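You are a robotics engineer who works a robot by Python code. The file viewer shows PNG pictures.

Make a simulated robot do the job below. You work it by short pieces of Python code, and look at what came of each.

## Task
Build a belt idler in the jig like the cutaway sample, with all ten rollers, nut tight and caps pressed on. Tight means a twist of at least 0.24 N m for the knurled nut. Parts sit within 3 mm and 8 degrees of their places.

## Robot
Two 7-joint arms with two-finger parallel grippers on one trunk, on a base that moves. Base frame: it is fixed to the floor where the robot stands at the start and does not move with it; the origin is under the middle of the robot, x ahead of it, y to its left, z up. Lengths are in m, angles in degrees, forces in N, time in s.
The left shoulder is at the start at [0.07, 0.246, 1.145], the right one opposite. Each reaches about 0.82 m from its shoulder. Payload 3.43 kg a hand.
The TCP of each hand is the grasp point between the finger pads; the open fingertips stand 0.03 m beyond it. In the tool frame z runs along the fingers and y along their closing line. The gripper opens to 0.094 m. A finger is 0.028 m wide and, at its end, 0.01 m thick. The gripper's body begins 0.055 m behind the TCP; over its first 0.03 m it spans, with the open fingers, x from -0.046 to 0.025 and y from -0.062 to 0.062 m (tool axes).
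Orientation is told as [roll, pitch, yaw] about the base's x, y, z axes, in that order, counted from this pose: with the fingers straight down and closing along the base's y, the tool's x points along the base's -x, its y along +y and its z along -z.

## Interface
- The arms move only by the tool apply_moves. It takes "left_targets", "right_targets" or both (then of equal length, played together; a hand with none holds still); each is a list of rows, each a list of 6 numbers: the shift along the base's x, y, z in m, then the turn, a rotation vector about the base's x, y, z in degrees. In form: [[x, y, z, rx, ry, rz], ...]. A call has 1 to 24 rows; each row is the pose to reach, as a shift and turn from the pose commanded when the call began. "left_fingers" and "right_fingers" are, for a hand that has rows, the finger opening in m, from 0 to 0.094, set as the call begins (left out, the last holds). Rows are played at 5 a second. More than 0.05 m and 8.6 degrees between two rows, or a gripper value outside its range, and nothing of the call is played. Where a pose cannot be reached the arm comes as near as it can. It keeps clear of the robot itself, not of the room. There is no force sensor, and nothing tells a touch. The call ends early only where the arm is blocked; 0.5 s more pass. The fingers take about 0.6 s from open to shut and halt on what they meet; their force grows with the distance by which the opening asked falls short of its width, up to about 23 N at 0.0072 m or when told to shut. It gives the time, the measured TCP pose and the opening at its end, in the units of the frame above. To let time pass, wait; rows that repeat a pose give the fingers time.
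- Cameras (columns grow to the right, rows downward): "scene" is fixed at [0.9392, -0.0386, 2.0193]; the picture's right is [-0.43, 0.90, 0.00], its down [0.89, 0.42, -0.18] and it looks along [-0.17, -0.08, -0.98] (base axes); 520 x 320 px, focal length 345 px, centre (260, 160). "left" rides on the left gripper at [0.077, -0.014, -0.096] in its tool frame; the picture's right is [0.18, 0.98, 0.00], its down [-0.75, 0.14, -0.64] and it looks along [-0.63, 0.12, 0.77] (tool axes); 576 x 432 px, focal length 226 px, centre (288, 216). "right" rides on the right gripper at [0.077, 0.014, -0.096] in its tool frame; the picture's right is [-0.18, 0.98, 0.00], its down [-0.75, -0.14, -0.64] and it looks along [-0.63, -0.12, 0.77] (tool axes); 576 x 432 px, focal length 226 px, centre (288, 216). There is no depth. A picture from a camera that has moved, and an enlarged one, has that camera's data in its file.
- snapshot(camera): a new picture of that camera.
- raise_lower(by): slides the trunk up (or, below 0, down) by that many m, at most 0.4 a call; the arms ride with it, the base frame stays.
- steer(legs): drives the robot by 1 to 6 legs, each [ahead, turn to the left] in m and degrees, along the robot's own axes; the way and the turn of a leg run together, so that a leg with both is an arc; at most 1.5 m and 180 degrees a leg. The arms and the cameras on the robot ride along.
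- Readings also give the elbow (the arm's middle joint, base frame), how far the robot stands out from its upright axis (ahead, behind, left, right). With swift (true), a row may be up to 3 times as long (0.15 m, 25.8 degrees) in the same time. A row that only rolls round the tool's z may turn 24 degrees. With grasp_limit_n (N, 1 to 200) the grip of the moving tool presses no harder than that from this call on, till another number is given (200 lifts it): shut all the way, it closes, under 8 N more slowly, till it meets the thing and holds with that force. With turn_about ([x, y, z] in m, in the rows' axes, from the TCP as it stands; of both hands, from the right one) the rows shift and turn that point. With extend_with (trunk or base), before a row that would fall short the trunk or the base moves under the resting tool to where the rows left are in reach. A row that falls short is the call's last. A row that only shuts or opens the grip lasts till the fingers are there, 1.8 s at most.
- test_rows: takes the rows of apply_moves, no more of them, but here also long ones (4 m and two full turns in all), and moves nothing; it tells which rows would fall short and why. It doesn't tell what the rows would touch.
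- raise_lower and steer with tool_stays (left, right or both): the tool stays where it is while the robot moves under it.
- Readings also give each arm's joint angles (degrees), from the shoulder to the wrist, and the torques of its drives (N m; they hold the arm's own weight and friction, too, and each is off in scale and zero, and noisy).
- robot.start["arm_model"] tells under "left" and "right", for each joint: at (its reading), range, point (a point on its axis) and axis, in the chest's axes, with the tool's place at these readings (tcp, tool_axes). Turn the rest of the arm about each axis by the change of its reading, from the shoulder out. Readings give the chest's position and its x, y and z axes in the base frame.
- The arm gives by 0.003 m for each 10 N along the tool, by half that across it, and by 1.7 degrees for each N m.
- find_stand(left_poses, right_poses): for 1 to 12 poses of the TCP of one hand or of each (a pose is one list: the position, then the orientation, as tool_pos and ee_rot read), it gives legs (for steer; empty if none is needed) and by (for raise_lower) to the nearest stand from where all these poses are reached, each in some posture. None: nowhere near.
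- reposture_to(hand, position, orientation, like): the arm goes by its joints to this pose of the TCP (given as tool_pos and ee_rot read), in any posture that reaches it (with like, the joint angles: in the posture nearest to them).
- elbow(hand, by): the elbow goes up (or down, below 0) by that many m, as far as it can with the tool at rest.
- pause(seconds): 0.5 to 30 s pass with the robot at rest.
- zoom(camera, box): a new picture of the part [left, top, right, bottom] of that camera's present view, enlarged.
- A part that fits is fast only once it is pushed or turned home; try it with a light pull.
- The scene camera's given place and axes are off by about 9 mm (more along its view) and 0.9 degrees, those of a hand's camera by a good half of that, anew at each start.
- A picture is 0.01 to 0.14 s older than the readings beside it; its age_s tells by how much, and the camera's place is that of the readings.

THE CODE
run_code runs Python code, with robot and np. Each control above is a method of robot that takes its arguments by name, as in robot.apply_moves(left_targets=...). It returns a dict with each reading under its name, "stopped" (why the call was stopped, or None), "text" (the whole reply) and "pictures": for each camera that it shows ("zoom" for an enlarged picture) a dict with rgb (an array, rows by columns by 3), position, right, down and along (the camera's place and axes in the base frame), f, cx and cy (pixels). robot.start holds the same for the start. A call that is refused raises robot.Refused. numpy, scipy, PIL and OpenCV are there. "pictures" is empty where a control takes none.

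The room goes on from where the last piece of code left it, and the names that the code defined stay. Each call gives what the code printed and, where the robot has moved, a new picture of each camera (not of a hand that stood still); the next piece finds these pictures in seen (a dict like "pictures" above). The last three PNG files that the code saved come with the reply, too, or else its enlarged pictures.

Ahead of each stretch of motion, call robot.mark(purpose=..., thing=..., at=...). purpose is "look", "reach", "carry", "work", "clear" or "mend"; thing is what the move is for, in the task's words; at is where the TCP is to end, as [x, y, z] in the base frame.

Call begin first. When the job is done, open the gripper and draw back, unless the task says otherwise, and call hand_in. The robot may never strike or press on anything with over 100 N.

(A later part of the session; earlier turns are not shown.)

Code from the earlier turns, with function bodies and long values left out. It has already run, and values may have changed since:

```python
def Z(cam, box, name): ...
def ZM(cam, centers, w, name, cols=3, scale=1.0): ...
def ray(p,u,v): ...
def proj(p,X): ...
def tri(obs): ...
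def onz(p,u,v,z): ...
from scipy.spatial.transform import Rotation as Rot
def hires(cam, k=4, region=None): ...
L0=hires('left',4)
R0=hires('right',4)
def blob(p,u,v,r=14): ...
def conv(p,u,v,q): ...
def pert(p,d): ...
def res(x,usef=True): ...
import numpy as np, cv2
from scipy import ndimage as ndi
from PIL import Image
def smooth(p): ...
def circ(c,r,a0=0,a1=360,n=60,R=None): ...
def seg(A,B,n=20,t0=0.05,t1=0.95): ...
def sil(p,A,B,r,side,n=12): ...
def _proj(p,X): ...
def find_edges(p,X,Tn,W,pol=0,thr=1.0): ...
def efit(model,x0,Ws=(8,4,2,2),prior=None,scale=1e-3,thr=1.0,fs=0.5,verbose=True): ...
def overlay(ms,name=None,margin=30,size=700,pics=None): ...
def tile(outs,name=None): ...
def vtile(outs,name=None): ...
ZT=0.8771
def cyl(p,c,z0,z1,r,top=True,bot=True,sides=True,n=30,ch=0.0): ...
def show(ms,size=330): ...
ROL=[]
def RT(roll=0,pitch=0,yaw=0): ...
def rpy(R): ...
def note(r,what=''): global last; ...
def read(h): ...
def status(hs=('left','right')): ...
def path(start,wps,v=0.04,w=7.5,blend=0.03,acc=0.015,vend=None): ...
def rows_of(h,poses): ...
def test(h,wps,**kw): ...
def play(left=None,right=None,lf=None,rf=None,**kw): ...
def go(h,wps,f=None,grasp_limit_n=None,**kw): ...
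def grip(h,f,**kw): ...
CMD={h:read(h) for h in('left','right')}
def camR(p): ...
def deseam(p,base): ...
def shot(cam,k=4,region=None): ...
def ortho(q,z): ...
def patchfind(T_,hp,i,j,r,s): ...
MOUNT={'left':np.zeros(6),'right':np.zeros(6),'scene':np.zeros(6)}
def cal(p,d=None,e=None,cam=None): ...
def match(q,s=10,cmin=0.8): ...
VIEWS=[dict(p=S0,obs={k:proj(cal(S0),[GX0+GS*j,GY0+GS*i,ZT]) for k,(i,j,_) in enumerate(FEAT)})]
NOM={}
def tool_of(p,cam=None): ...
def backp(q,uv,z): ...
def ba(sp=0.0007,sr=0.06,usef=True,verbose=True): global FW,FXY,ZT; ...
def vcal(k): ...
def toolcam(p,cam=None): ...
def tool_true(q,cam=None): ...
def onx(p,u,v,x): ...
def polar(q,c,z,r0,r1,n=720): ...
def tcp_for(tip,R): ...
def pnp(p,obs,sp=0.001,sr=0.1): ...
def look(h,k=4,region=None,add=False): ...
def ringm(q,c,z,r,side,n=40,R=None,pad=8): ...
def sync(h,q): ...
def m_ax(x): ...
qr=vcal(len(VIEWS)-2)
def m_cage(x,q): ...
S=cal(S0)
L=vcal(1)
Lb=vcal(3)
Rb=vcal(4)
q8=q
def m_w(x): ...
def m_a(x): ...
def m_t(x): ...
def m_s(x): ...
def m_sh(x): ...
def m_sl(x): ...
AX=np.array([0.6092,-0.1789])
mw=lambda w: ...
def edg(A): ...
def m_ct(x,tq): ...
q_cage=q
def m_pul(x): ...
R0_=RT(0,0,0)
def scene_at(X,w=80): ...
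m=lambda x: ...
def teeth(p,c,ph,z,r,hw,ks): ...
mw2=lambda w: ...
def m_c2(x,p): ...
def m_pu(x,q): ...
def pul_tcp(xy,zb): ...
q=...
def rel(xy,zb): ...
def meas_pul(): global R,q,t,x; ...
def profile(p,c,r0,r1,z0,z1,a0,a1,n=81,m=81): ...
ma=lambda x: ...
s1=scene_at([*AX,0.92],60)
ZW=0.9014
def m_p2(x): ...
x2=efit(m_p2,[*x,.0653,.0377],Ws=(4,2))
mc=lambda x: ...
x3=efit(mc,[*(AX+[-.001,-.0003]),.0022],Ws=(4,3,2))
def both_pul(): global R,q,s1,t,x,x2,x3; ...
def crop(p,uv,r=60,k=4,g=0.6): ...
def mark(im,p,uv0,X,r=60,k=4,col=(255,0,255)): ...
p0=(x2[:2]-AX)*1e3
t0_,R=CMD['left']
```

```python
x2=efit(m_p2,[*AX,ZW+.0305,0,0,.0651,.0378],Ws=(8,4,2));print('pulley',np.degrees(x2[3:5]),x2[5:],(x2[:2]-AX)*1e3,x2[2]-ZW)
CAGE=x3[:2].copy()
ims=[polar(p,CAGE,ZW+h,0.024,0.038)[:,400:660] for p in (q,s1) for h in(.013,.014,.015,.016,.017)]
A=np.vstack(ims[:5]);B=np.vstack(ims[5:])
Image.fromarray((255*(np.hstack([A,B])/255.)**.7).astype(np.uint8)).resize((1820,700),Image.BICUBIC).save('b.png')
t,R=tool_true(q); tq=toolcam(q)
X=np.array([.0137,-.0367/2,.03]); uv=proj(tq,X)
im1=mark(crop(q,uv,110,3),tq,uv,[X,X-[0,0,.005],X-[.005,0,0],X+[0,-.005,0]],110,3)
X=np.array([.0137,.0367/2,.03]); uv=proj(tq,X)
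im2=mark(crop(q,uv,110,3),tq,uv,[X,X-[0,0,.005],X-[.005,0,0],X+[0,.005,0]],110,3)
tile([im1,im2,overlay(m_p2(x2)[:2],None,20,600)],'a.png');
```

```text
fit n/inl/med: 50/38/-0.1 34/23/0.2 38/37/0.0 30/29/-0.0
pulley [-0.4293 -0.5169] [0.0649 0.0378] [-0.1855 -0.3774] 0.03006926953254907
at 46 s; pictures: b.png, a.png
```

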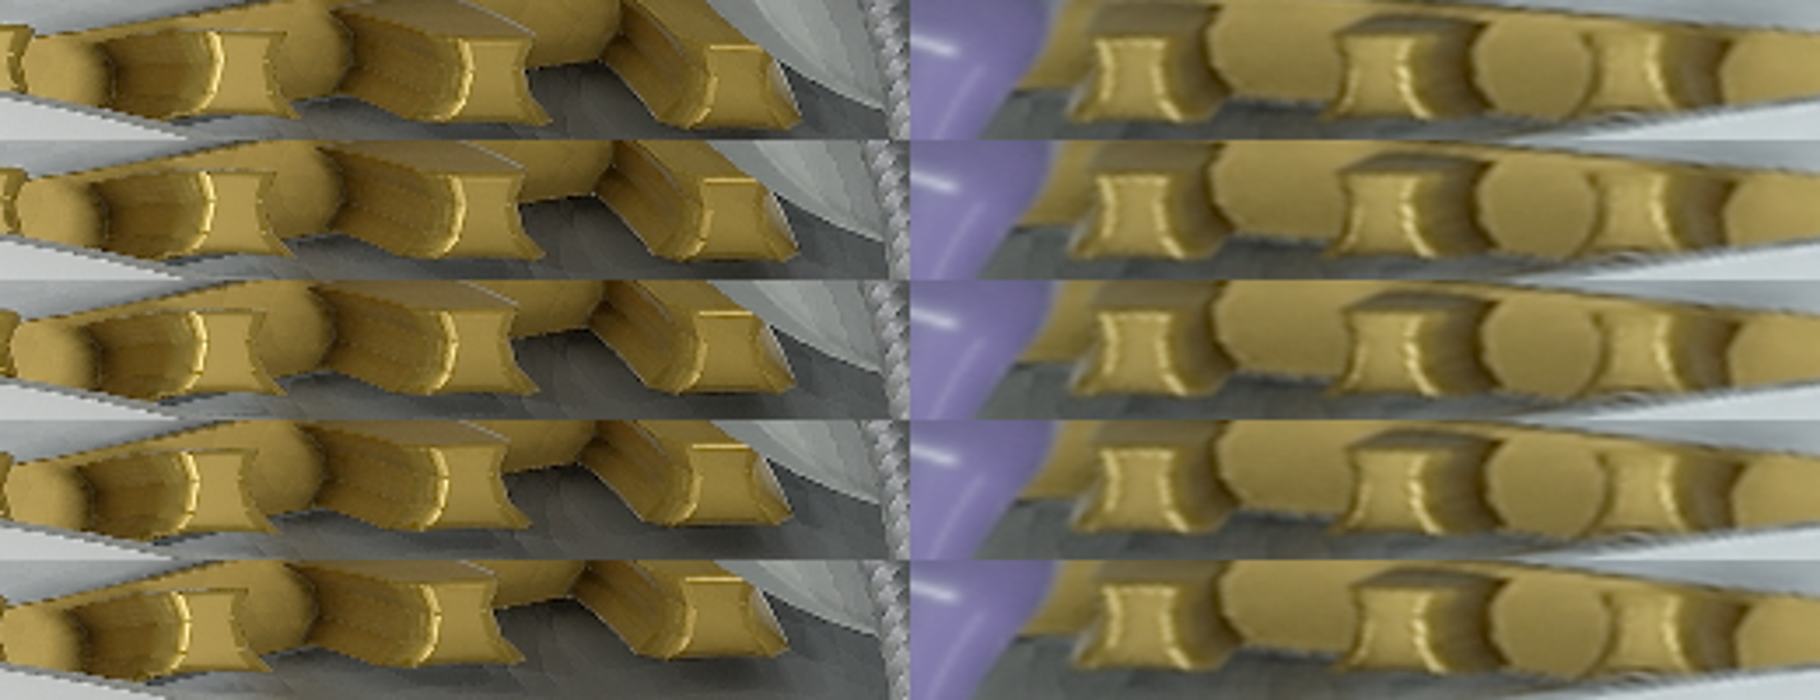

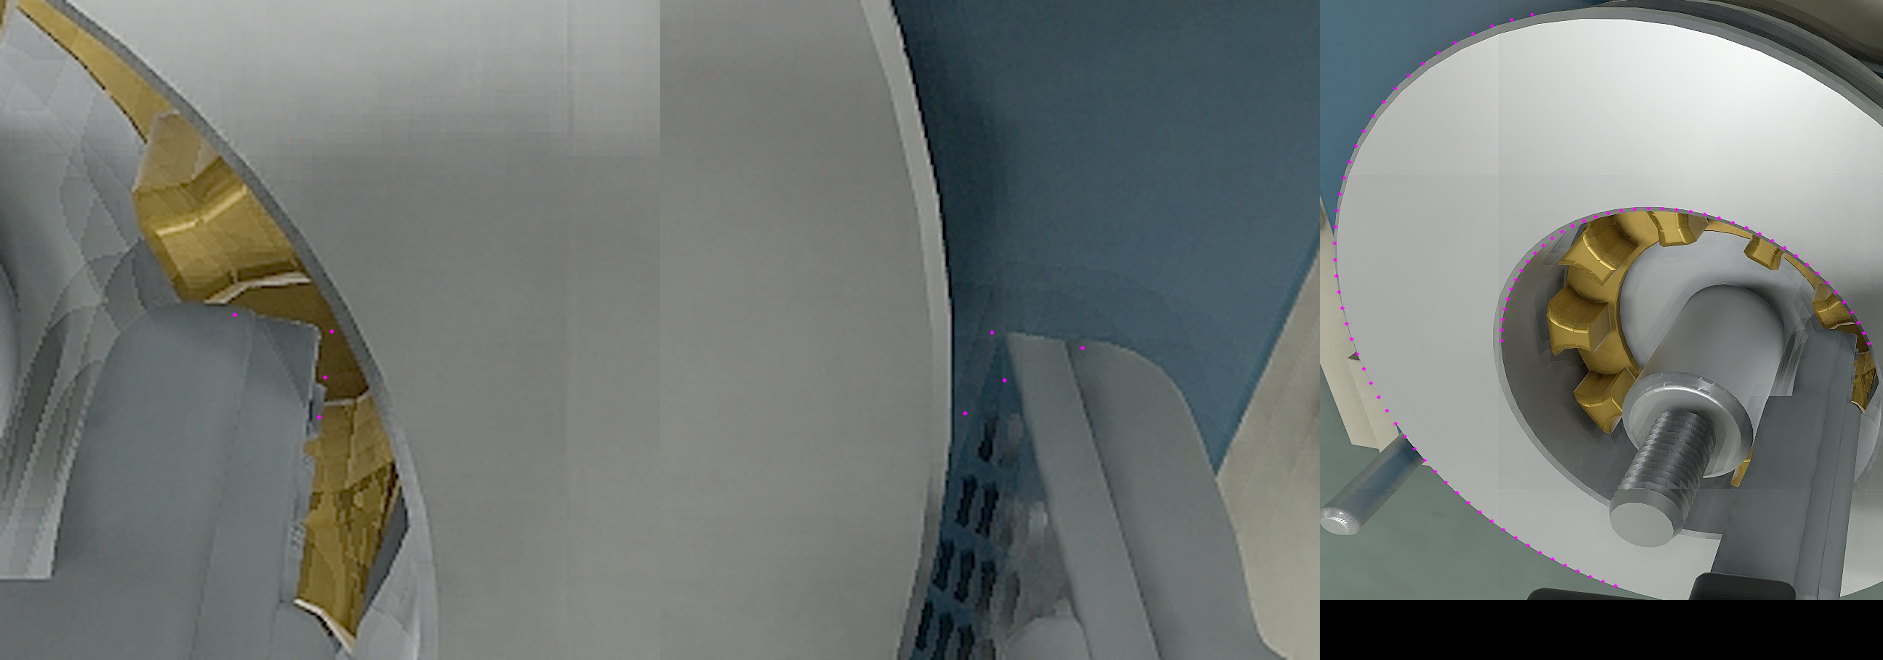

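```python
def finger_rect(p,cam,g,sg,a=.0137,px=0.0001):
    tq=toolcam(p,cam); ys=np.arange(-.003,.017,px); zs=np.arange(-.02,.034,px)
    Y,Zz=np.meshgrid(ys,zs); X=np.stack([0*Y+a,sg*(g/2+Y),Zz],-1); uv=(proj(tq,X)-.5).astype(np.float32)
    return cv2.remap(p['rgb'],uv[...,0],uv[...,1],cv2.INTER_CUBIC)
def seam(im):
    g=np.log(im[200:400].astype(float).mean((0,2))+3); d=np.abs(np.gradient(ndi.gaussian_filter1d(g,1.2)))
    pk=[i for i in range(2,len(d)-2) if d[i]>d[i-1] and d[i]>=d[i+1] and d[i]>0.006]
    return [(round(-3+0.1*(i+0.5*(d[i-1]-d[i+1])/(d[i-1]-2*d[i]+d[i+1])),2),int(d[i]*1000)) for i in pk]
rows=[]
for sg in(-1,1):
    row=[]
    for p,cam,g in ((L0,'left',.0941),(VIEWS[5]['p'],'left',.0882),(q_cage,'left',.0816),(q8,'left',.0708),(q,'left',.0367),(R0,'right',.0939),(VIEWS[7]['p'],'right',.070)):
        im=finger_rect(p,cam,g,sg); row.append((255*(im/255.)**.6).astype(np.uint8))
        gg=np.log(im[260:430].astype(float).mean((0,2))+3); d=np.abs(np.gradient(ndi.gaussian_filter1d(gg,1.2)))
        print(sg,cam,g,[(float(round(-3+0.1*(i+0.5*(d[i-1]-d[i+1])/(d[i-1]-2*d[i]+d[i+1])),2)),int(d[i]*1000)) for i in range(2,len(d)-2) if d[i]>d[i-1] and d[i]>=d[i+1] and d[i]>0.009])
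    rows.append(tile(row))
vtile(rows,'a.png');
```

```text
-1 left 0.0941 [(-2.43, 19), (-1.73, 16), (-1.19, 26), (-0.41, 41), (0.16, 106), (3.51, 56), (3.84, 29), (9.78, 33)]
-1 left 0.0882 [(-2.31, 10), (-1.67, 14), (-1.19, 19), (-0.39, 26), (0.19, 52), (3.47, 46), (3.81, 29), (9.83, 55)]
-1 left 0.0816 [(-2.83, 32), (-2.32, 30), (-1.96, 18), (-1.43, 32), (-1.03, 10), (-0.67, 30), (-0.26, 30), (0.22, 20), (0.66, 16), (3.53, 35), (3.84, 21), (4.66, 12), (9.78, 29)]
-1 left 0.0708 [(-2.44, 204), (-1.49, 162), (-0.94, 61), (-0.22, 31), (0.22, 94), (3.47, 27), (3.8, 19), (4.29, 9), (9.25, 15), (10.0, 104)]
-1 left 0.0367 [(-2.44, 21), (-1.91, 23), (-1.68, 43), (-1.37, 33), (-0.57, 40), (-0.12, 111), (0.55, 48), (0.97, 10), (4.38, 9), (9.85, 20), (10.05, 20), (10.82, 135), (11.29, 70), (11.81, 30), (12.44, 31), (12.8, 122), (13.38, 24), (14.29, 155), (14.79, 18)]
-1 right 0.0939 [(-1.99, 15), (-1.01, 23), (0.05, 68), (3.6, 44), (4.03, 19), (9.56, 16)]
-1 right 0.07 [(-0.76, 9), (0.32, 60), (3.62, 60), (4.05, 25), (4.86, 15), (9.65, 140)]
1 left 0.0941 [(-2.24, 13), (0.21, 10), (3.7, 58), (4.09, 26), (5.16, 11), (8.81, 81)]
1 left 0.0882 [(-2.09, 10), (-1.47, 15), (-0.29, 14), (0.33, 75), (3.29, 9), (3.68, 119), (4.06, 40), (4.58, 18), (8.9, 12), (9.62, 27)]
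1 left 0.0816 [(-1.95, 16), (0.13, 31), (0.54, 40), (3.75, 144), (4.12, 60), (4.88, 22), (5.17, 21), (9.39, 14), (9.74, 19)]
1 left 0.0708 [(-2.53, 27), (-1.72, 35), (-1.23, 30), (-0.64, 15), (-0.15, 15), (0.39, 118), (3.29, 10), (3.68, 162), (4.04, 61), (4.72, 23)]
1 left 0.0367 [(-2.34, 11), (-1.79, 52), (-0.62, 45), (0.28, 27), (0.68, 126), (4.0, 128), (4.35, 43), (4.94, 24), (9.91, 35), (11.69, 11)]
1 right 0.0939 [(-2.17, 22), (-1.42, 15), (-0.72, 19), (0.26, 17), (0.67, 47), (1.38, 9), (3.9, 50), (4.29, 29), (4.97, 11), (5.91, 9), (9.98, 193), (10.5, 9), (13.56, 19)]
1 right 0.07 [(-2.16, 10), (-1.22, 9), (-0.87, 10), (-0.43, 21), (0.22, 15), (0.65, 39), (3.93, 33), (4.36, 15), (4.71, 15), (10.4, 12)]
at 46 s; pictures: a.png
```

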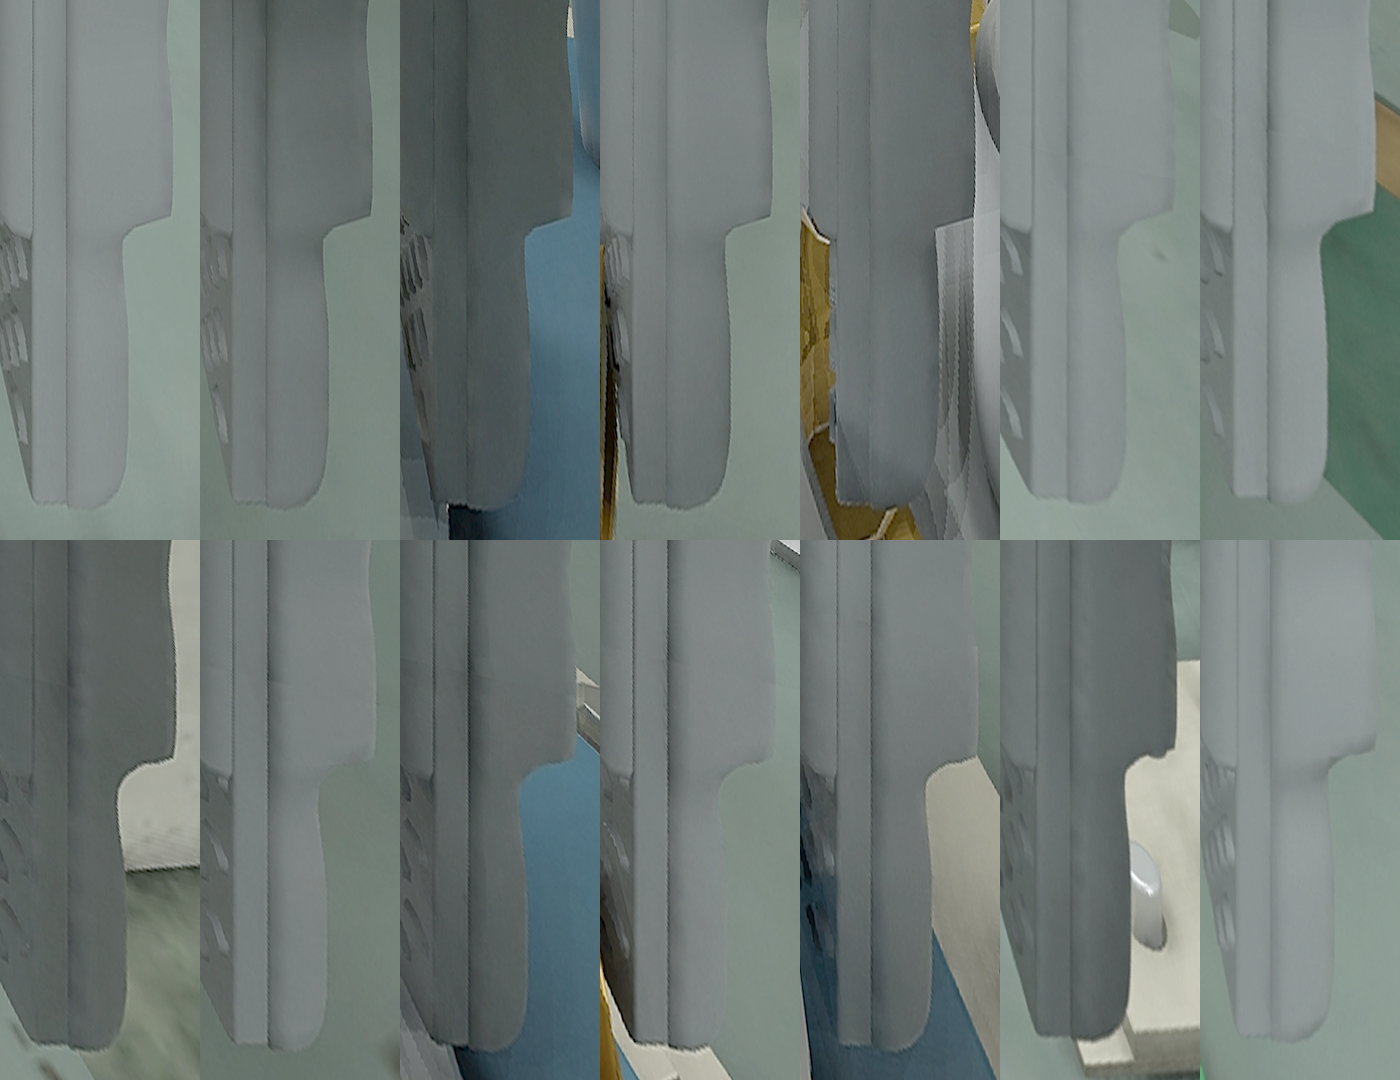

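```python
TOOLOFF={'left':np.array([-.00045,.0001,.0012]),'right':np.array([-.0003,.00015,.0003])}
def toolcam(p,cam=None):
    cam=cam or p['cam']; t,M=NOM[cam]; q=dict(p); d=MOUNT[cam]
    q['position']=t+M@d[:3]-TOOLOFF[cam]; q['right'],q['down'],q['along']=(M@Rot.from_rotvec(d[3:]).as_matrix()).T; return q
m=lambda x:[ringm(p,x,x[2],x[3],'far',n=24,pad=-5) for p in (S,L)]+[(L,sil(L,[*x[:2],.897],[*x[:2],.904],x[3],sd,6)) for sd in(-1,1)]
ROL=[efit(m,[r_[0]+.0012,r_[1]+.0015,.907,.006],Ws=(4,3,2),verbose=False) for r_ in ROL]; print(np.array(ROL))
m=lambda x: sum([[ringm(p,x,x[2],x[3],'far'),ringm(p,x,ZT+.0012,x[3],'near',pad=20),ringm(p,x,x[2],x[4],'near',pad=20)] for p in (S,Lb,Rb)],[])
xb=efit(m,[.8075,-.6855,.909,.0248,.0128],Ws=(6,3,2));print('bush',xb,xb[2]-ZT)
overlay(m(xb),'a.png',15,300)
sync('left',q); sync('right',qr); t=CMD['left'][0]
Rl=RT(0,0,-2); Rb_=RT(0,0,-45)
wl=[(t+[0,0,.055],R0_),([.555,.12,.99],Rl),([ROL[4][0],ROL[4][1],.908+.03+.015],Rl)]
gb=np.array([xb[0],xb[1],ZT+.032-.009+.03])
wr=[([.78,-.677,1.01],Rb_),(gb+[0,0,.03],Rb_)]
test('left',wl,blend=.025); test('right',wr+[(gb,Rb_)])
```

```text
[[0.5457 0.026  0.9085 0.0049]
 [0.5473 0.0602 0.9073 0.0053]
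 [0.5488 0.0949 0.9065 0.006 ]
 [0.5505 0.1284 0.9031 0.0064]
 [0.5517 0.1625 0.9025 0.0063]
 [0.5883 0.0248 0.9075 0.0057]
 [0.5896 0.0589 0.9075 0.0056]
 [0.5904 0.0924 0.9098 0.0046]
 [0.5918 0.1271 0.908  0.0055]
 [0.5932 0.1608 0.9071 0.0056]]
  fit n/inl/med: 40/39/0.1 40/40/0.0 40/40/0.4 40/40/-0.0 40/40/0.1 40/40/-0.0 40/37/-0.2 40/40/-0.1 40/40/-0.4
bush [ 0.8071 -0.6843  0.9102  0.0244  0.0128] 0.03201614840686473
left 11 rows: every row is in reach
right 9 rows: every row is in reach
at 46 s; pictures: scene, a.png
```

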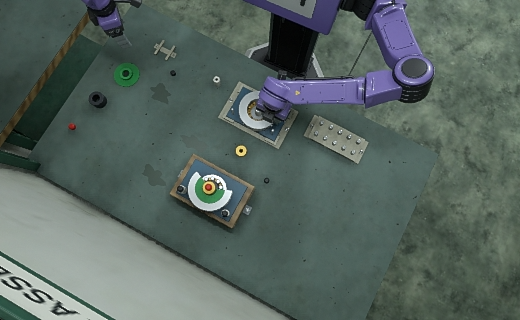

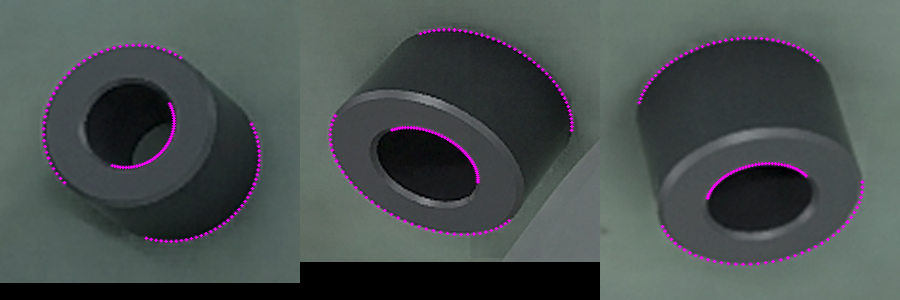

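```python
gb=np.array([xb[0],xb[1],ZT+.0235+.03]); wr=[([.78,-.677,1.01],Rb_),(gb+[0,0,.03],Rb_)]
robot.mark(purpose='reach',thing='bush (right hand) and first roller (left hand)',at=gb.tolist())
play(left=path(CMD['left'],wl,blend=.025,acc=.01,vend=.01),right=path(CMD['right'],wr,acc=.008,vend=.008)); status()
ql=look('left'); q=look('right')
m=lambda x:[ringm(q,x,x[2],x[3],'far'),ringm(q,x,ZT+.0012,x[3],'near',pad=20),ringm(q,x,x[2],x[4],'near',pad=20),ringm(S,x,x[2],x[3],'far'),ringm(S,x,x[2],x[4],'near')]+[(q,sil(q,[*x[:2],ZT+.004],[*x[:2],ZT+.028],x[3],sd)) for sd in(-1,1)]
xb=efit(m,xb,Ws=(6,3,2));print('bush',xb,xb[2]-ZT)
o1=overlay([a for a in m(xb) if a[0] is q],None,30,600)
o2=overlay([(ql,circ([*r_[:2],.907],.006,n=16)) for r_ in ROL],None,40,1200)
tile([o1,o2],'a.png');
```

```text
left pos [0.5494 0.1631 0.9541] rot [0.1, -0.3, -2.0] gap 0.0367 | read-cmd mm [-2.3  0.6  1.1] deg [ 0.09 -0.3   0.  ]
   q [125.5, 94.9, 55.9, 122.8, -54.7, -113.0, 62.0] tq [6.29, -5.59, 8.98, 0.06, -0.08, 0.2, -0.12] elbow [0.2379, 0.2897, 1.1304]
right pos [ 0.8033 -0.6849  0.9636] rot [-0.2, 0.0, -44.8] gap 0.07 | read-cmd mm [-3.8 -0.6  1.9] deg [-0.14  0.14  0.2 ]
   q [112.1, 43.5, 45.7, 53.5, 92.4, 93.3, -160.9] tq [17.27, -3.06, 4.83, -3.81, -0.1, 0.02, -0.05] elbow [0.4688, -0.6726, 1.2076]
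   clock 48.8 chest [0.1749, -0.2503, 1.1435] base [0.1749, -0.249, 1.8]
left specks 8 med 0.23 e [-0.05 -0.21 -0.69 -0.03  0.02 -0.11] sd [0.18 0.19 0.18 0.03 0.04 0.03]
   tool [0.5515 0.1638 0.953 ] [-0.   -0.25 -2.07] minus cmd [-0.25  1.3   0.04] [-0.01 -0.25 -0.07]
right specks 14 med 0.06 e [ 0.65  0.36  0.58  0.09  0.05 -0.01] sd [0.17 0.26 0.1  0.07 0.03 0.02]
   tool [ 0.8062 -0.6848  0.962 ] [ -0.21   0.04 -44.78] minus cmd [-0.98 -0.53  0.26] [-0.12  0.18  0.22]
  fit n/inl/med: 39/36/-0.1 40/40/-0.1 40/31/0.2 40/40/0.0 40/40/-0.5 12/11/-0.2 12/12/0.1
bush [ 0.8072 -0.6845  0.9095  0.0247  0.0134] 0.031316765547851344
at 49 s; pictures: scene, right, left, a.png
```

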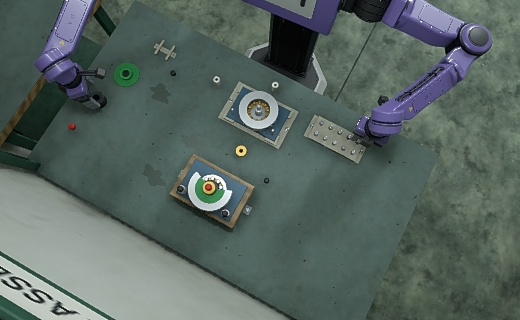

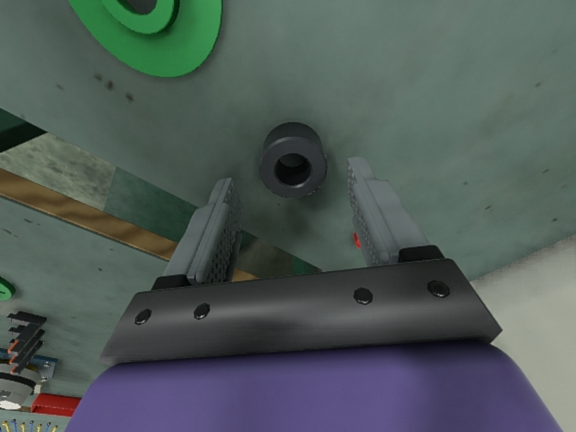

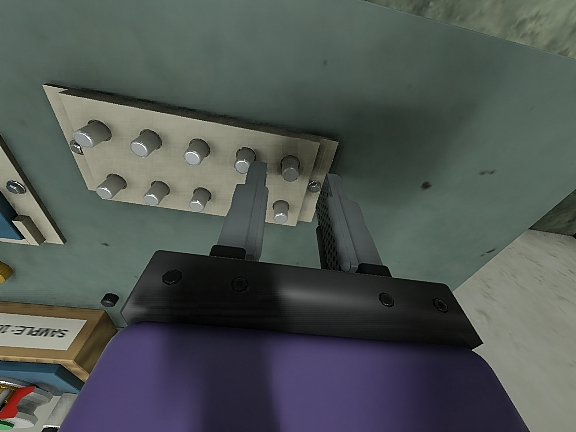

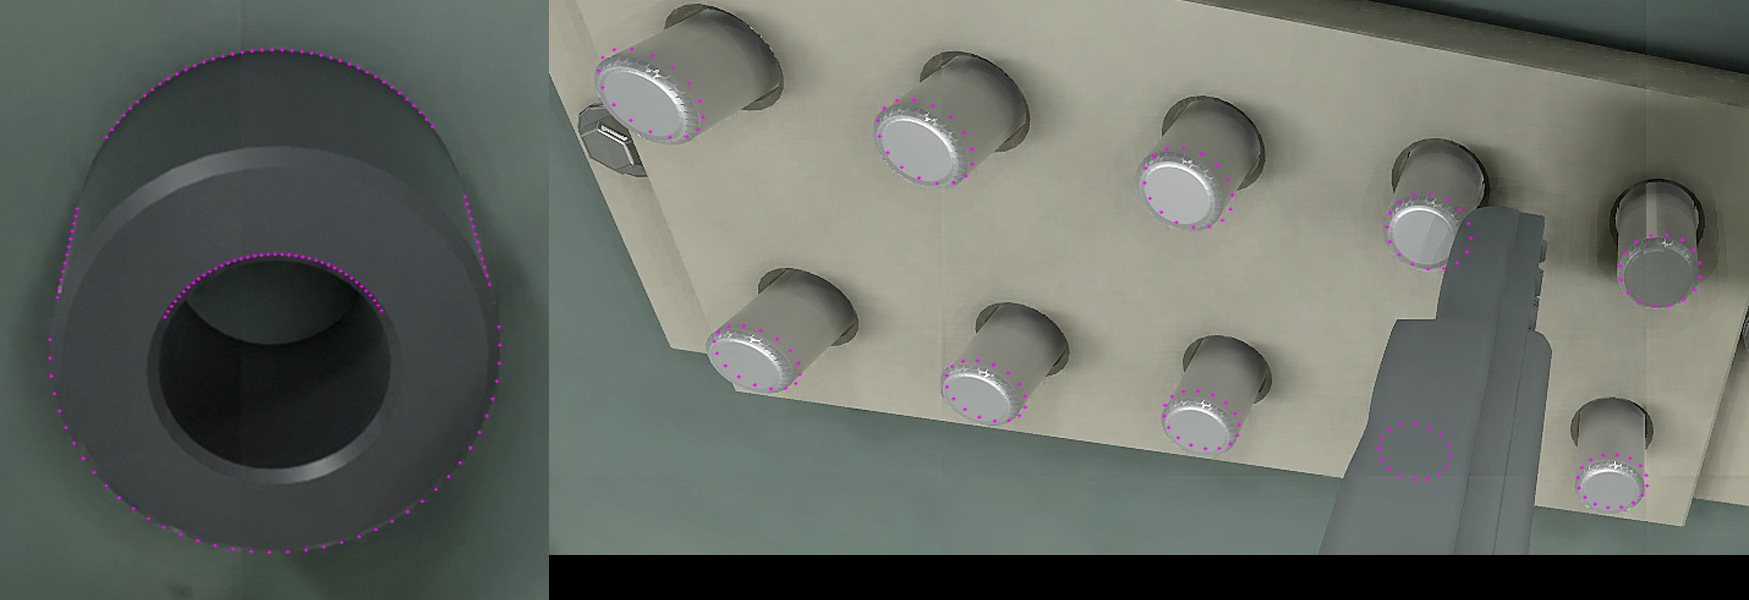

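```python
s1=scene_at([*AX,0.92],80)
mp=lambda x:[(s1,circ([*x[:2],ZW+.0302],x[2],120,290)),(s1,circ([*x[:2],ZW+.0302],x[3],-50,100))]
xpl=efit(mp,[*AX,.065,.0378],Ws=(4,2),prior=lambda x:[(x[2]-.0649)/.0001,(x[3]-.0378)/.0001]);print('pulley',(xpl[:2]-AX)*1e3,xpl[2:])
mc2=lambda x:[(s1,circ([*x[:2],ZW+.0028],x[2],-40,80)),(s1,circ([*x[:2],ZW],x[2],130,175)),(s1,circ([*x[:2],ZW],x[2],235,280))]
xcg=efit(mc2,[*CAGE,.0255],Ws=(3,2));print('cage',(xcg[:2]-AX)*1e3,xcg[2])
def phase(s,c):
    im=polar(s,c,ZW+.016,0.0285,0.033); return im
im=polar(s1,xcg,ZW+.016,0.024,0.038)
o=np.vstack([cv2.resize(im,(1440,120),interpolation=cv2.INTER_CUBIC)]); 
for k in range(10): cv2.line(o,(int((16.3+36*k)*4),0),(int((16.3+36*k)*4),15),(255,0,255),1)
vtile([overlay(mp(xpl)+mc2(xcg),None,10,700),o],'a.png')
sync('right',q)
go('right',[(np.array([xb[0],xb[1],ZT+.0230+.03]),Rb_)],v=.015,acc=.008,vend=.006)
grip('right',0.0); status(['right'])
q=look('right'); t,R=tool_true(q)
def m_bu(x,q):
    Rk=Rot.from_rotvec([x[3],x[4],0]).as_matrix(); c=x[:3]; up=Rk[:,2]; w=Rk.T@(q['position']-c); a=np.degrees(np.arctan2(w[1],w[0]))
    return [(q,circ(c+.0012*up,.0247,a-60,a+60,40,Rk)),(q,circ(c+.0315*up,.0247,a+125,a+235,30,Rk)),(q,circ(c+.0315*up,.0129,a+110,a+250,30,Rk)),(q,circ(c+.0315*up,.0247,a-50,a+50,30,Rk))]
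x=efit(lambda x:m_bu(x,q),[*xb[:2],ZT,0,0],Ws=(8,4,2),thr=.5,prior=lambda x:x[3:]/.02);print(x[:3],np.degrees(x[3:]),R.T@(x[:3]-t))
overlay(m_bu(x,q),'b.png',40,700);
```

```text
fit n/inl/med: 60/60/0.1 60/60/0.1
pulley [-0.0768 -0.3437] [0.0649 0.0379]
  fit n/inl/med: 58/45/0.1 60/60/-0.1 60/60/0.0
cage [ 0.4134 -0.7754] 0.025287086741425123
right pos [ 0.8059 -0.685   0.9304] rot [0.3, -0.1, -45.3] gap 0.0488 | read-cmd mm [-1.3 -0.5 -0.8] deg [ 0.14 -0.28 -0.3 ]
   q [108.0, 43.6, 47.0, 52.9, 93.5, 89.0, -158.8] tq [17.85, -2.94, 5.35, -3.24, 0.03, -0.04, 0.01] elbow [0.4774, -0.6705, 1.1922]
   clock 51.0 chest [0.1748, -0.2503, 1.1435] base [0.1749, -0.249, 1.8]
right specks 9 med 0.10 e [ 0.9  -0.4   0.47  0.    0.01  0.01] sd [0.27 0.3  0.13 0.08 0.05 0.03]
   tool [ 0.8081 -0.6851  0.9299] [  0.26  -0.11 -45.31] minus cmd [ 0.84 -0.62 -1.35] [ 0.11 -0.26 -0.31]
  fit n/inl/med: 40/40/0.0 30/12/-1.4 30/30/0.1 30/30/0.0
[ 0.8074 -0.6844  0.878 ] [-0.0552 -0.1667] [ 0.0011 -0.0002  0.0519]
at 51 s; pictures: scene, right, a.png, b.png
```

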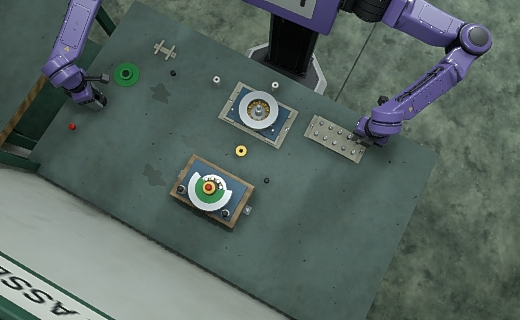

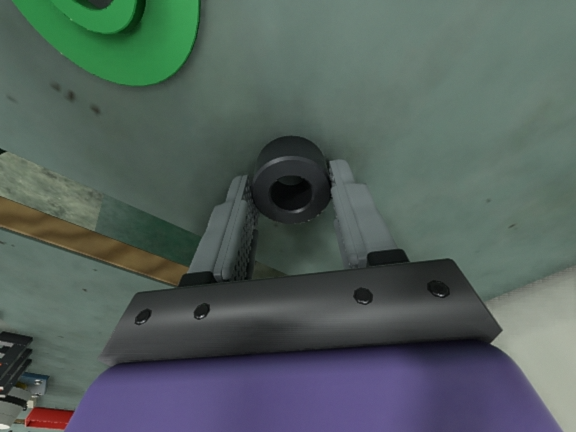

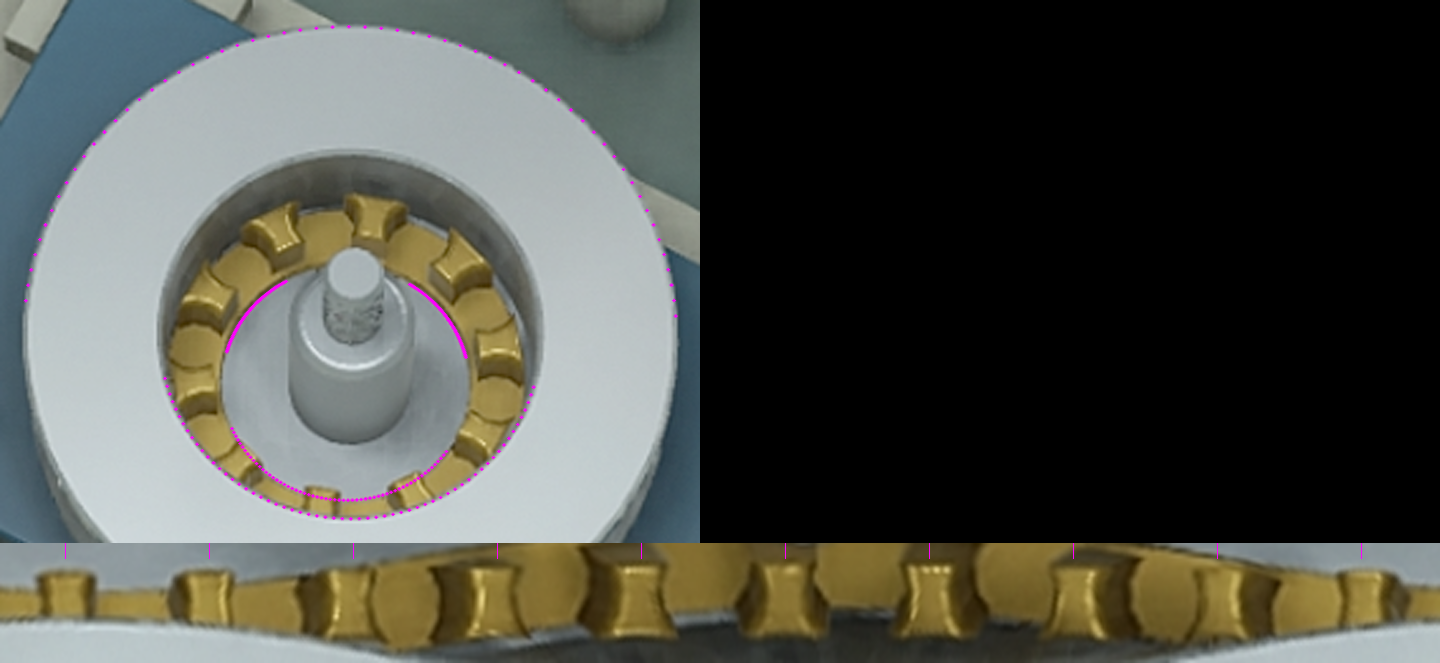

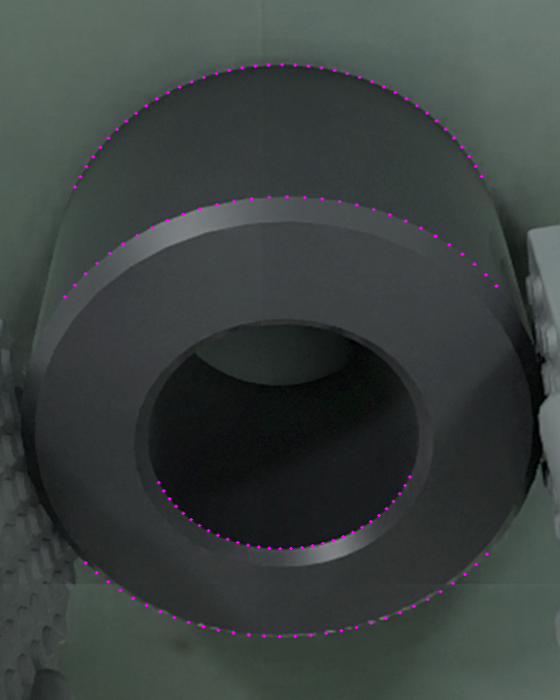

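```python
bu_in=R.T@(x[:3]-t); buR=R.T@Rot.from_rotvec([x[3],x[4],0]).as_matrix(); sync('right',q); t,R=CMD['right']
def place(xyz,R,p_in): return np.array(xyz,float)-R@p_in
Rq=Rot.from_rotvec([-x[3],-x[4],0]).as_matrix()@R
wr=[(t+[-.015,.02,.10],Rq),(place([*AX,.995],Rq,bu_in),Rq),(place([*AX,.949],Rq,bu_in),Rq)]
if 'every row' in test('right',wr,blend=.016):
    robot.mark(purpose='carry',thing='bush',at=place([*AX,.912],Rq,bu_in).tolist())
    ps_=path(CMD['right'],wr,blend=.016,acc=.01,vend=.006); print(np.array([p for p,_ in ps_])[-7:])
    play(right=ps_); status(['right'])
    q=look('right'); t,R=tool_true(q); c0=t+R@bu_in
    x=efit(lambda x:m_bu(x,q),[*c0,0,0],Ws=(8,4,2),thr=.5,prior=lambda x:x[3:]/.02);print(x[:3],np.degrees(x[3:]),R.T@(x[:3]-t),'off',(x[:2]-AX)*1e3)
    overlay(m_bu(x,q)+[(q,sil(q,[*AX,.91],[*AX,.94],.0124,sd)) for sd in(-1,1)]+[(q,circ([*AX,.9693],.0049,n=20))],'a.png',100,900);
```

```text
right 19 rows: every row is in reach
[[ 0.6394 -0.2577  1.0441]
 [ 0.6268 -0.2243  1.0453]
 [ 0.6163 -0.1965  1.0463]
 [ 0.61   -0.1798  1.0366]
 [ 0.61   -0.1797  1.0187]
 [ 0.61   -0.1797  1.0068]
 [ 0.61   -0.1797  1.0009]]
right pos [ 0.6083 -0.1792  1.0027] rot [0.2, 0.3, -45.4] gap 0.0488 | read-cmd mm [-1.7  0.5  1.8] deg [ 0.19  0.16 -0.09]
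   q [118.5, 6.6, 69.2, 92.1, 93.3, 87.4, -82.4] tq [15.4, 3.96, 7.58, -3.81, -0.09, -0.04, -0.05] elbow [0.5125, -0.4912, 1.2736]
   clock 55.7 chest [0.1754, -0.25, 1.1435] base [0.1749, -0.249, 1.8]
right specks 20 med 0.17 e [ 0.64  0.73  1.02 -0.05  0.08 -0.15] sd [0.25 0.11 0.14 0.02 0.04 0.02]
   tool [ 0.6098 -0.1781  1.0024] [  0.18   0.17 -45.39] minus cmd [-0.2   1.58  1.57] [ 0.09  0.09 -0.08]
  fit n/inl/med: 40/37/-0.0 30/30/-0.4 28/23/0.7 29/29/0.1
[ 0.609  -0.1773  0.9503] [0.1705 0.1232] [ 0.001  -0.0002  0.0521] off [-0.2007  1.5689]
at 56 s; pictures: scene, right, a.png
```

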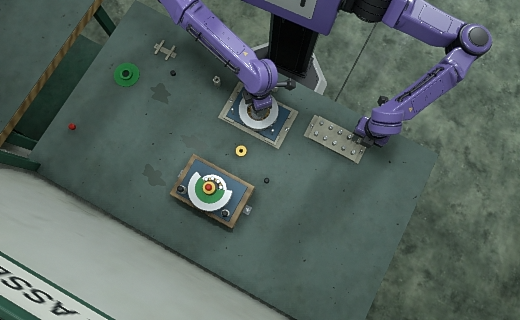

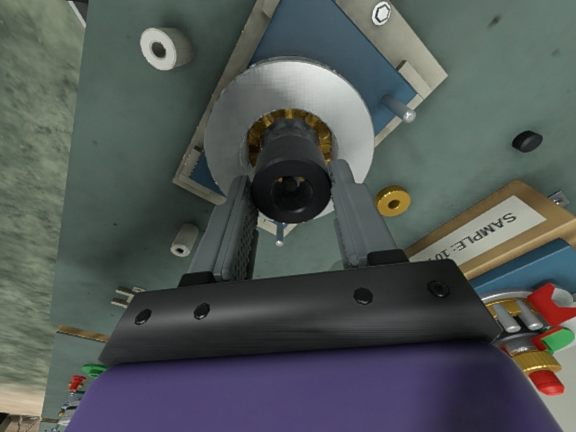

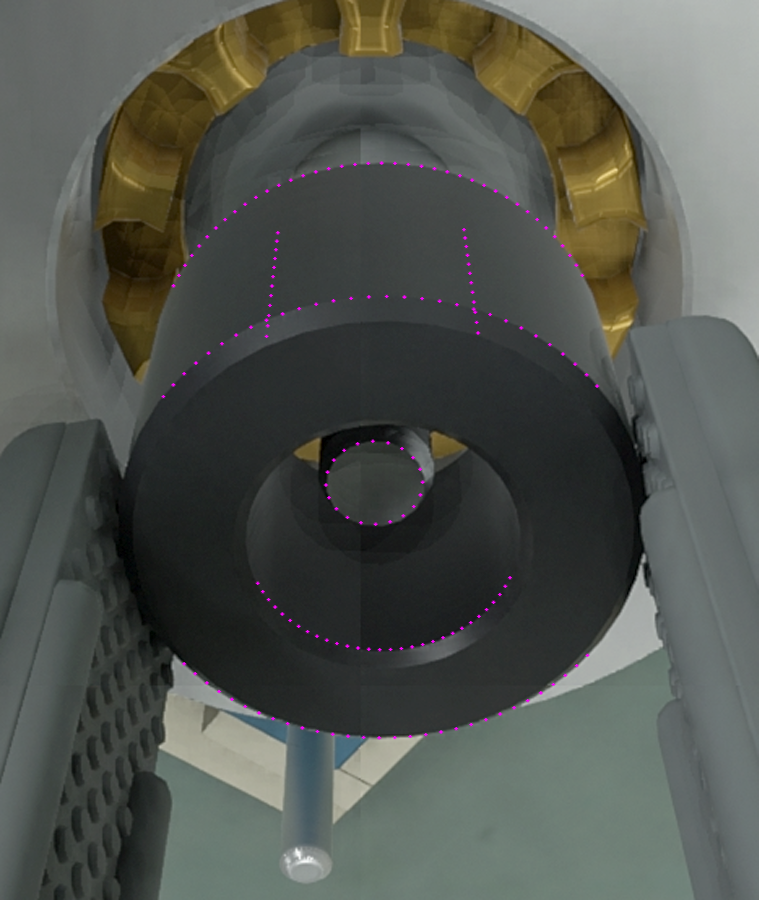

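```python
bu_in=R.T@(x[:3]-t); Rq=Rot.from_rotvec([-x[3],-x[4],0]).as_matrix()@R; sync('right',q)
c=AX+[.0001,.0001]
wr=[(place([*c,.9465],Rq,bu_in),Rq),(place([*c,.940],Rq,bu_in),Rq),(place([*c,.932],Rq,bu_in),Rq),(place([*c,.923],Rq,bu_in),Rq),(place([*c,.916],Rq,bu_in),Rq),(place([*c,.9122],Rq,bu_in),Rq)]
play(right=[(place([*c,.9485],Rq,bu_in),Rq)]+wr); status(['right'])
q=look('right'); t,R=tool_true(q); c0=t+R@bu_in
x=efit(lambda x:m_bu(x,q)[1:],[*c0,0,0],Ws=(8,4,2),thr=.5,prior=lambda x:x[3:]/.005);print(x[:3],np.degrees(x[3:]),R.T@(x[:3]-t),'off',(x[:2]-AX)*1e3)
overlay(m_bu(x,q)+[(q,circ([*AX,.9693],.0049,n=20))],'a.png',100,700);
```

```text
right pos [ 0.6073 -0.1799  0.9644] rot [0.2, 0.1, -45.2] gap 0.0488 | read-cmd mm [-2.7 -0.5  0.1] deg [0.13 0.06 0.19]
   q [114.8, 6.1, 67.1, 92.8, 91.2, 83.4, -79.6] tq [15.57, 2.83, 7.84, -3.82, -0.19, -0.19, 0.03] elbow [0.5195, -0.4942, 1.256]
   clock 57.5 chest [0.1752, -0.2502, 1.1435] base [0.1749, -0.249, 1.8]
right specks 10 med 0.13 e [ 0.66  0.44  0.84  0.01  0.04 -0.09] sd [0.36 0.14 0.22 0.03 0.06 0.03]
   tool [ 0.6102 -0.1792  0.9648] [  0.12   0.19 -45.36] minus cmd [0.27 0.19 0.41] [0.14 0.18 0.03]
  fit n/inl/med: 23/19/-0.3 28/15/0.5 30/29/0.0
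[ 0.6095 -0.1788  0.912 ] [0.0065 0.2332] [ 0.0007 -0.0004  0.0528] off [0.2612 0.0804]
at 58 s; pictures: scene, right, a.png
```

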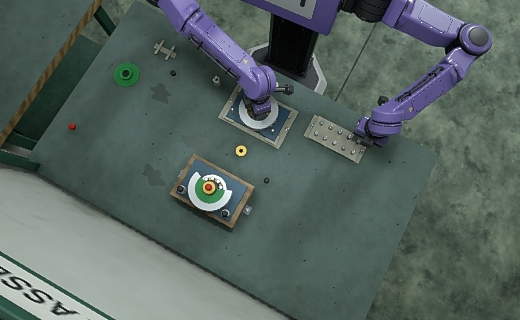

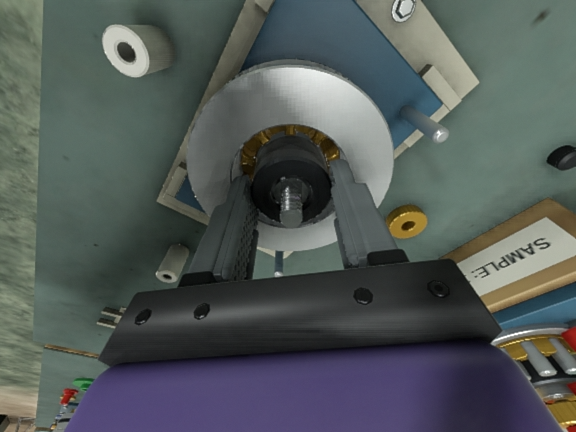

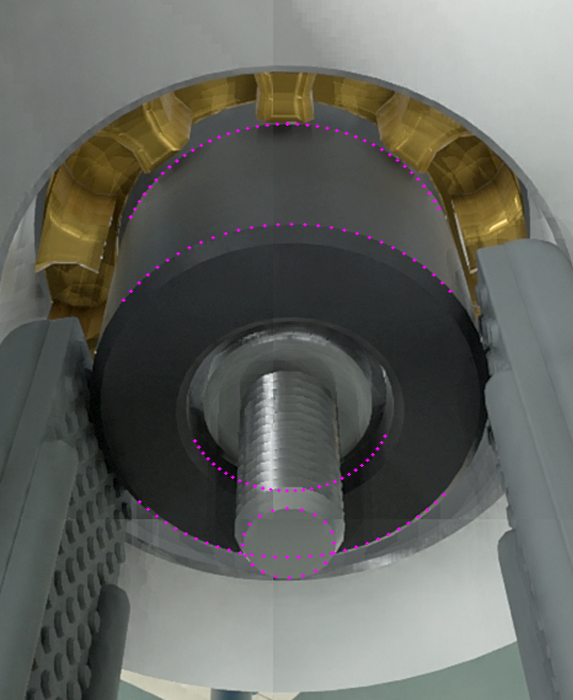

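```python
robot.mark(purpose='clear',thing='bush',at=(CMD['right'][0]+[0,0,.06]).tolist())
grip('right',0.06)
q=look('right'); t,R=tool_true(q)
mb=lambda x:[ringm(q,x,x[2],.0247,'near',pad=25),(q,circ([x[0],x[1],x[2]+.0015],.0232,75,195,30))]
x=efit(mb,[*AX,ZW+.0315],Ws=(8,4,2),thr=.5,prior=lambda x:(x[:2]-AX)/.0002);print('bush',(x[:2]-AX)*1e3,x[2]-ZW)
mp=lambda x:[ringm(q,x,x[2],.0649,'near',pad=10),ringm(q,x,x[2],.0378,'near',pad=10),ringm(q,x,x[2],.0649,'far',pad=70,n=20)]
xpl=efit(mp,[*AX,ZW+.0302],Ws=(6,3,2));print('pulley',(xpl[:2]-AX)*1e3,xpl[2]-ZW)
overlay(mb(x)+mp(xpl)[1:2],'a.png',100,800);
```

```text
right specks 10 med 0.19 e [ 0.58  0.23  0.46  0.03  0.02 -0.07] sd [0.38 0.15 0.18 0.03 0.06 0.04]
   tool [ 0.6103 -0.179   0.9646] [  0.19   0.11 -45.33] minus cmd [0.3  0.39 0.22] [0.13 0.07 0.06]
  fit n/inl/med: 40/40/-0.1 30/28/0.1
bush [ 0.06   -0.0879] 0.03235897011885025
  fit n/inl/med: 39/20/0.1 38/22/-0.1 11/8/-0.0
pulley [-0.5033 -0.7515] 0.03118829217753394
at 58 s; pictures: scene, right, a.png
```

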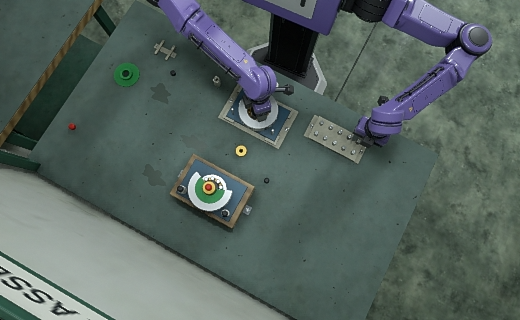

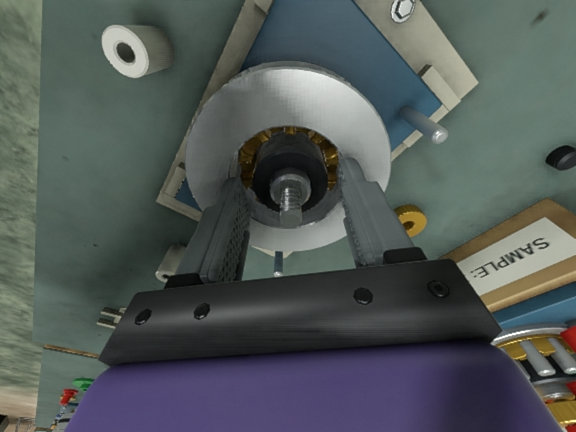

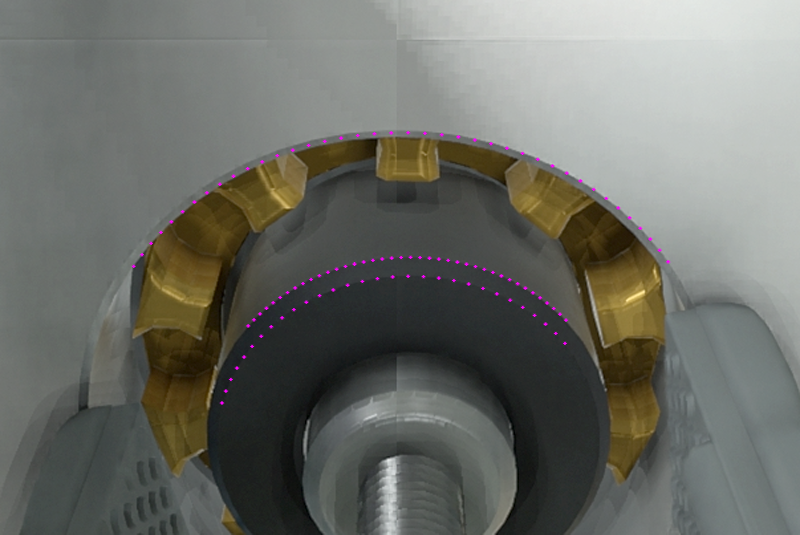

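```python
q_bush=q
def m_rol(x,ps_):
    o=[]
    for p in ps_:
        o+=[ringm(p,x,x[2]-.0013,x[3],'far',n=24,pad=10)]
        if p is not S: o+=[(p,sil(p,[*x[:2],x[2]-.011],[*x[:2],x[2]-.003],x[3],sd,8)) for sd in(-1,1)]
    return o
R2=[];ms=[]
for i,r_ in enumerate(ROL):
    ps_=(S,L,ql) if i not in(3,8) else (S,L)
    xy=np.array([.5460,.0258])+(i%5)*np.array([.0014,.0342])+(i//5)*np.array([.0420,-.0015])
    x=efit(lambda x:m_rol(x,ps_),[*xy,.9095,.006],Ws=(6,3,2),verbose=False,prior=lambda x:[(x[3]-.006)/.0002,(x[2]-.9095)/.001]); R2.append(x); ms+=[a for a in m_rol(x,ps_) if a[0] is ql]
print(np.array(R2))
overlay(ms,'a.png',40,1300);
```

```text
[[0.5463 0.0258 0.9093 0.0059]
 [0.5473 0.0604 0.9084 0.0059]
 [0.5485 0.0944 0.9086 0.0059]
 [0.5498 0.1283 0.9073 0.0058]
 [0.5517 0.1621 0.9089 0.006 ]
 [0.5884 0.0242 0.9095 0.006 ]
 [0.5899 0.0582 0.9095 0.0059]
 [0.5912 0.0922 0.9093 0.006 ]
 [0.5918 0.1266 0.9079 0.0059]
 [0.5939 0.1607 0.9094 0.0057]]
at 58 s; pictures: a.png
```

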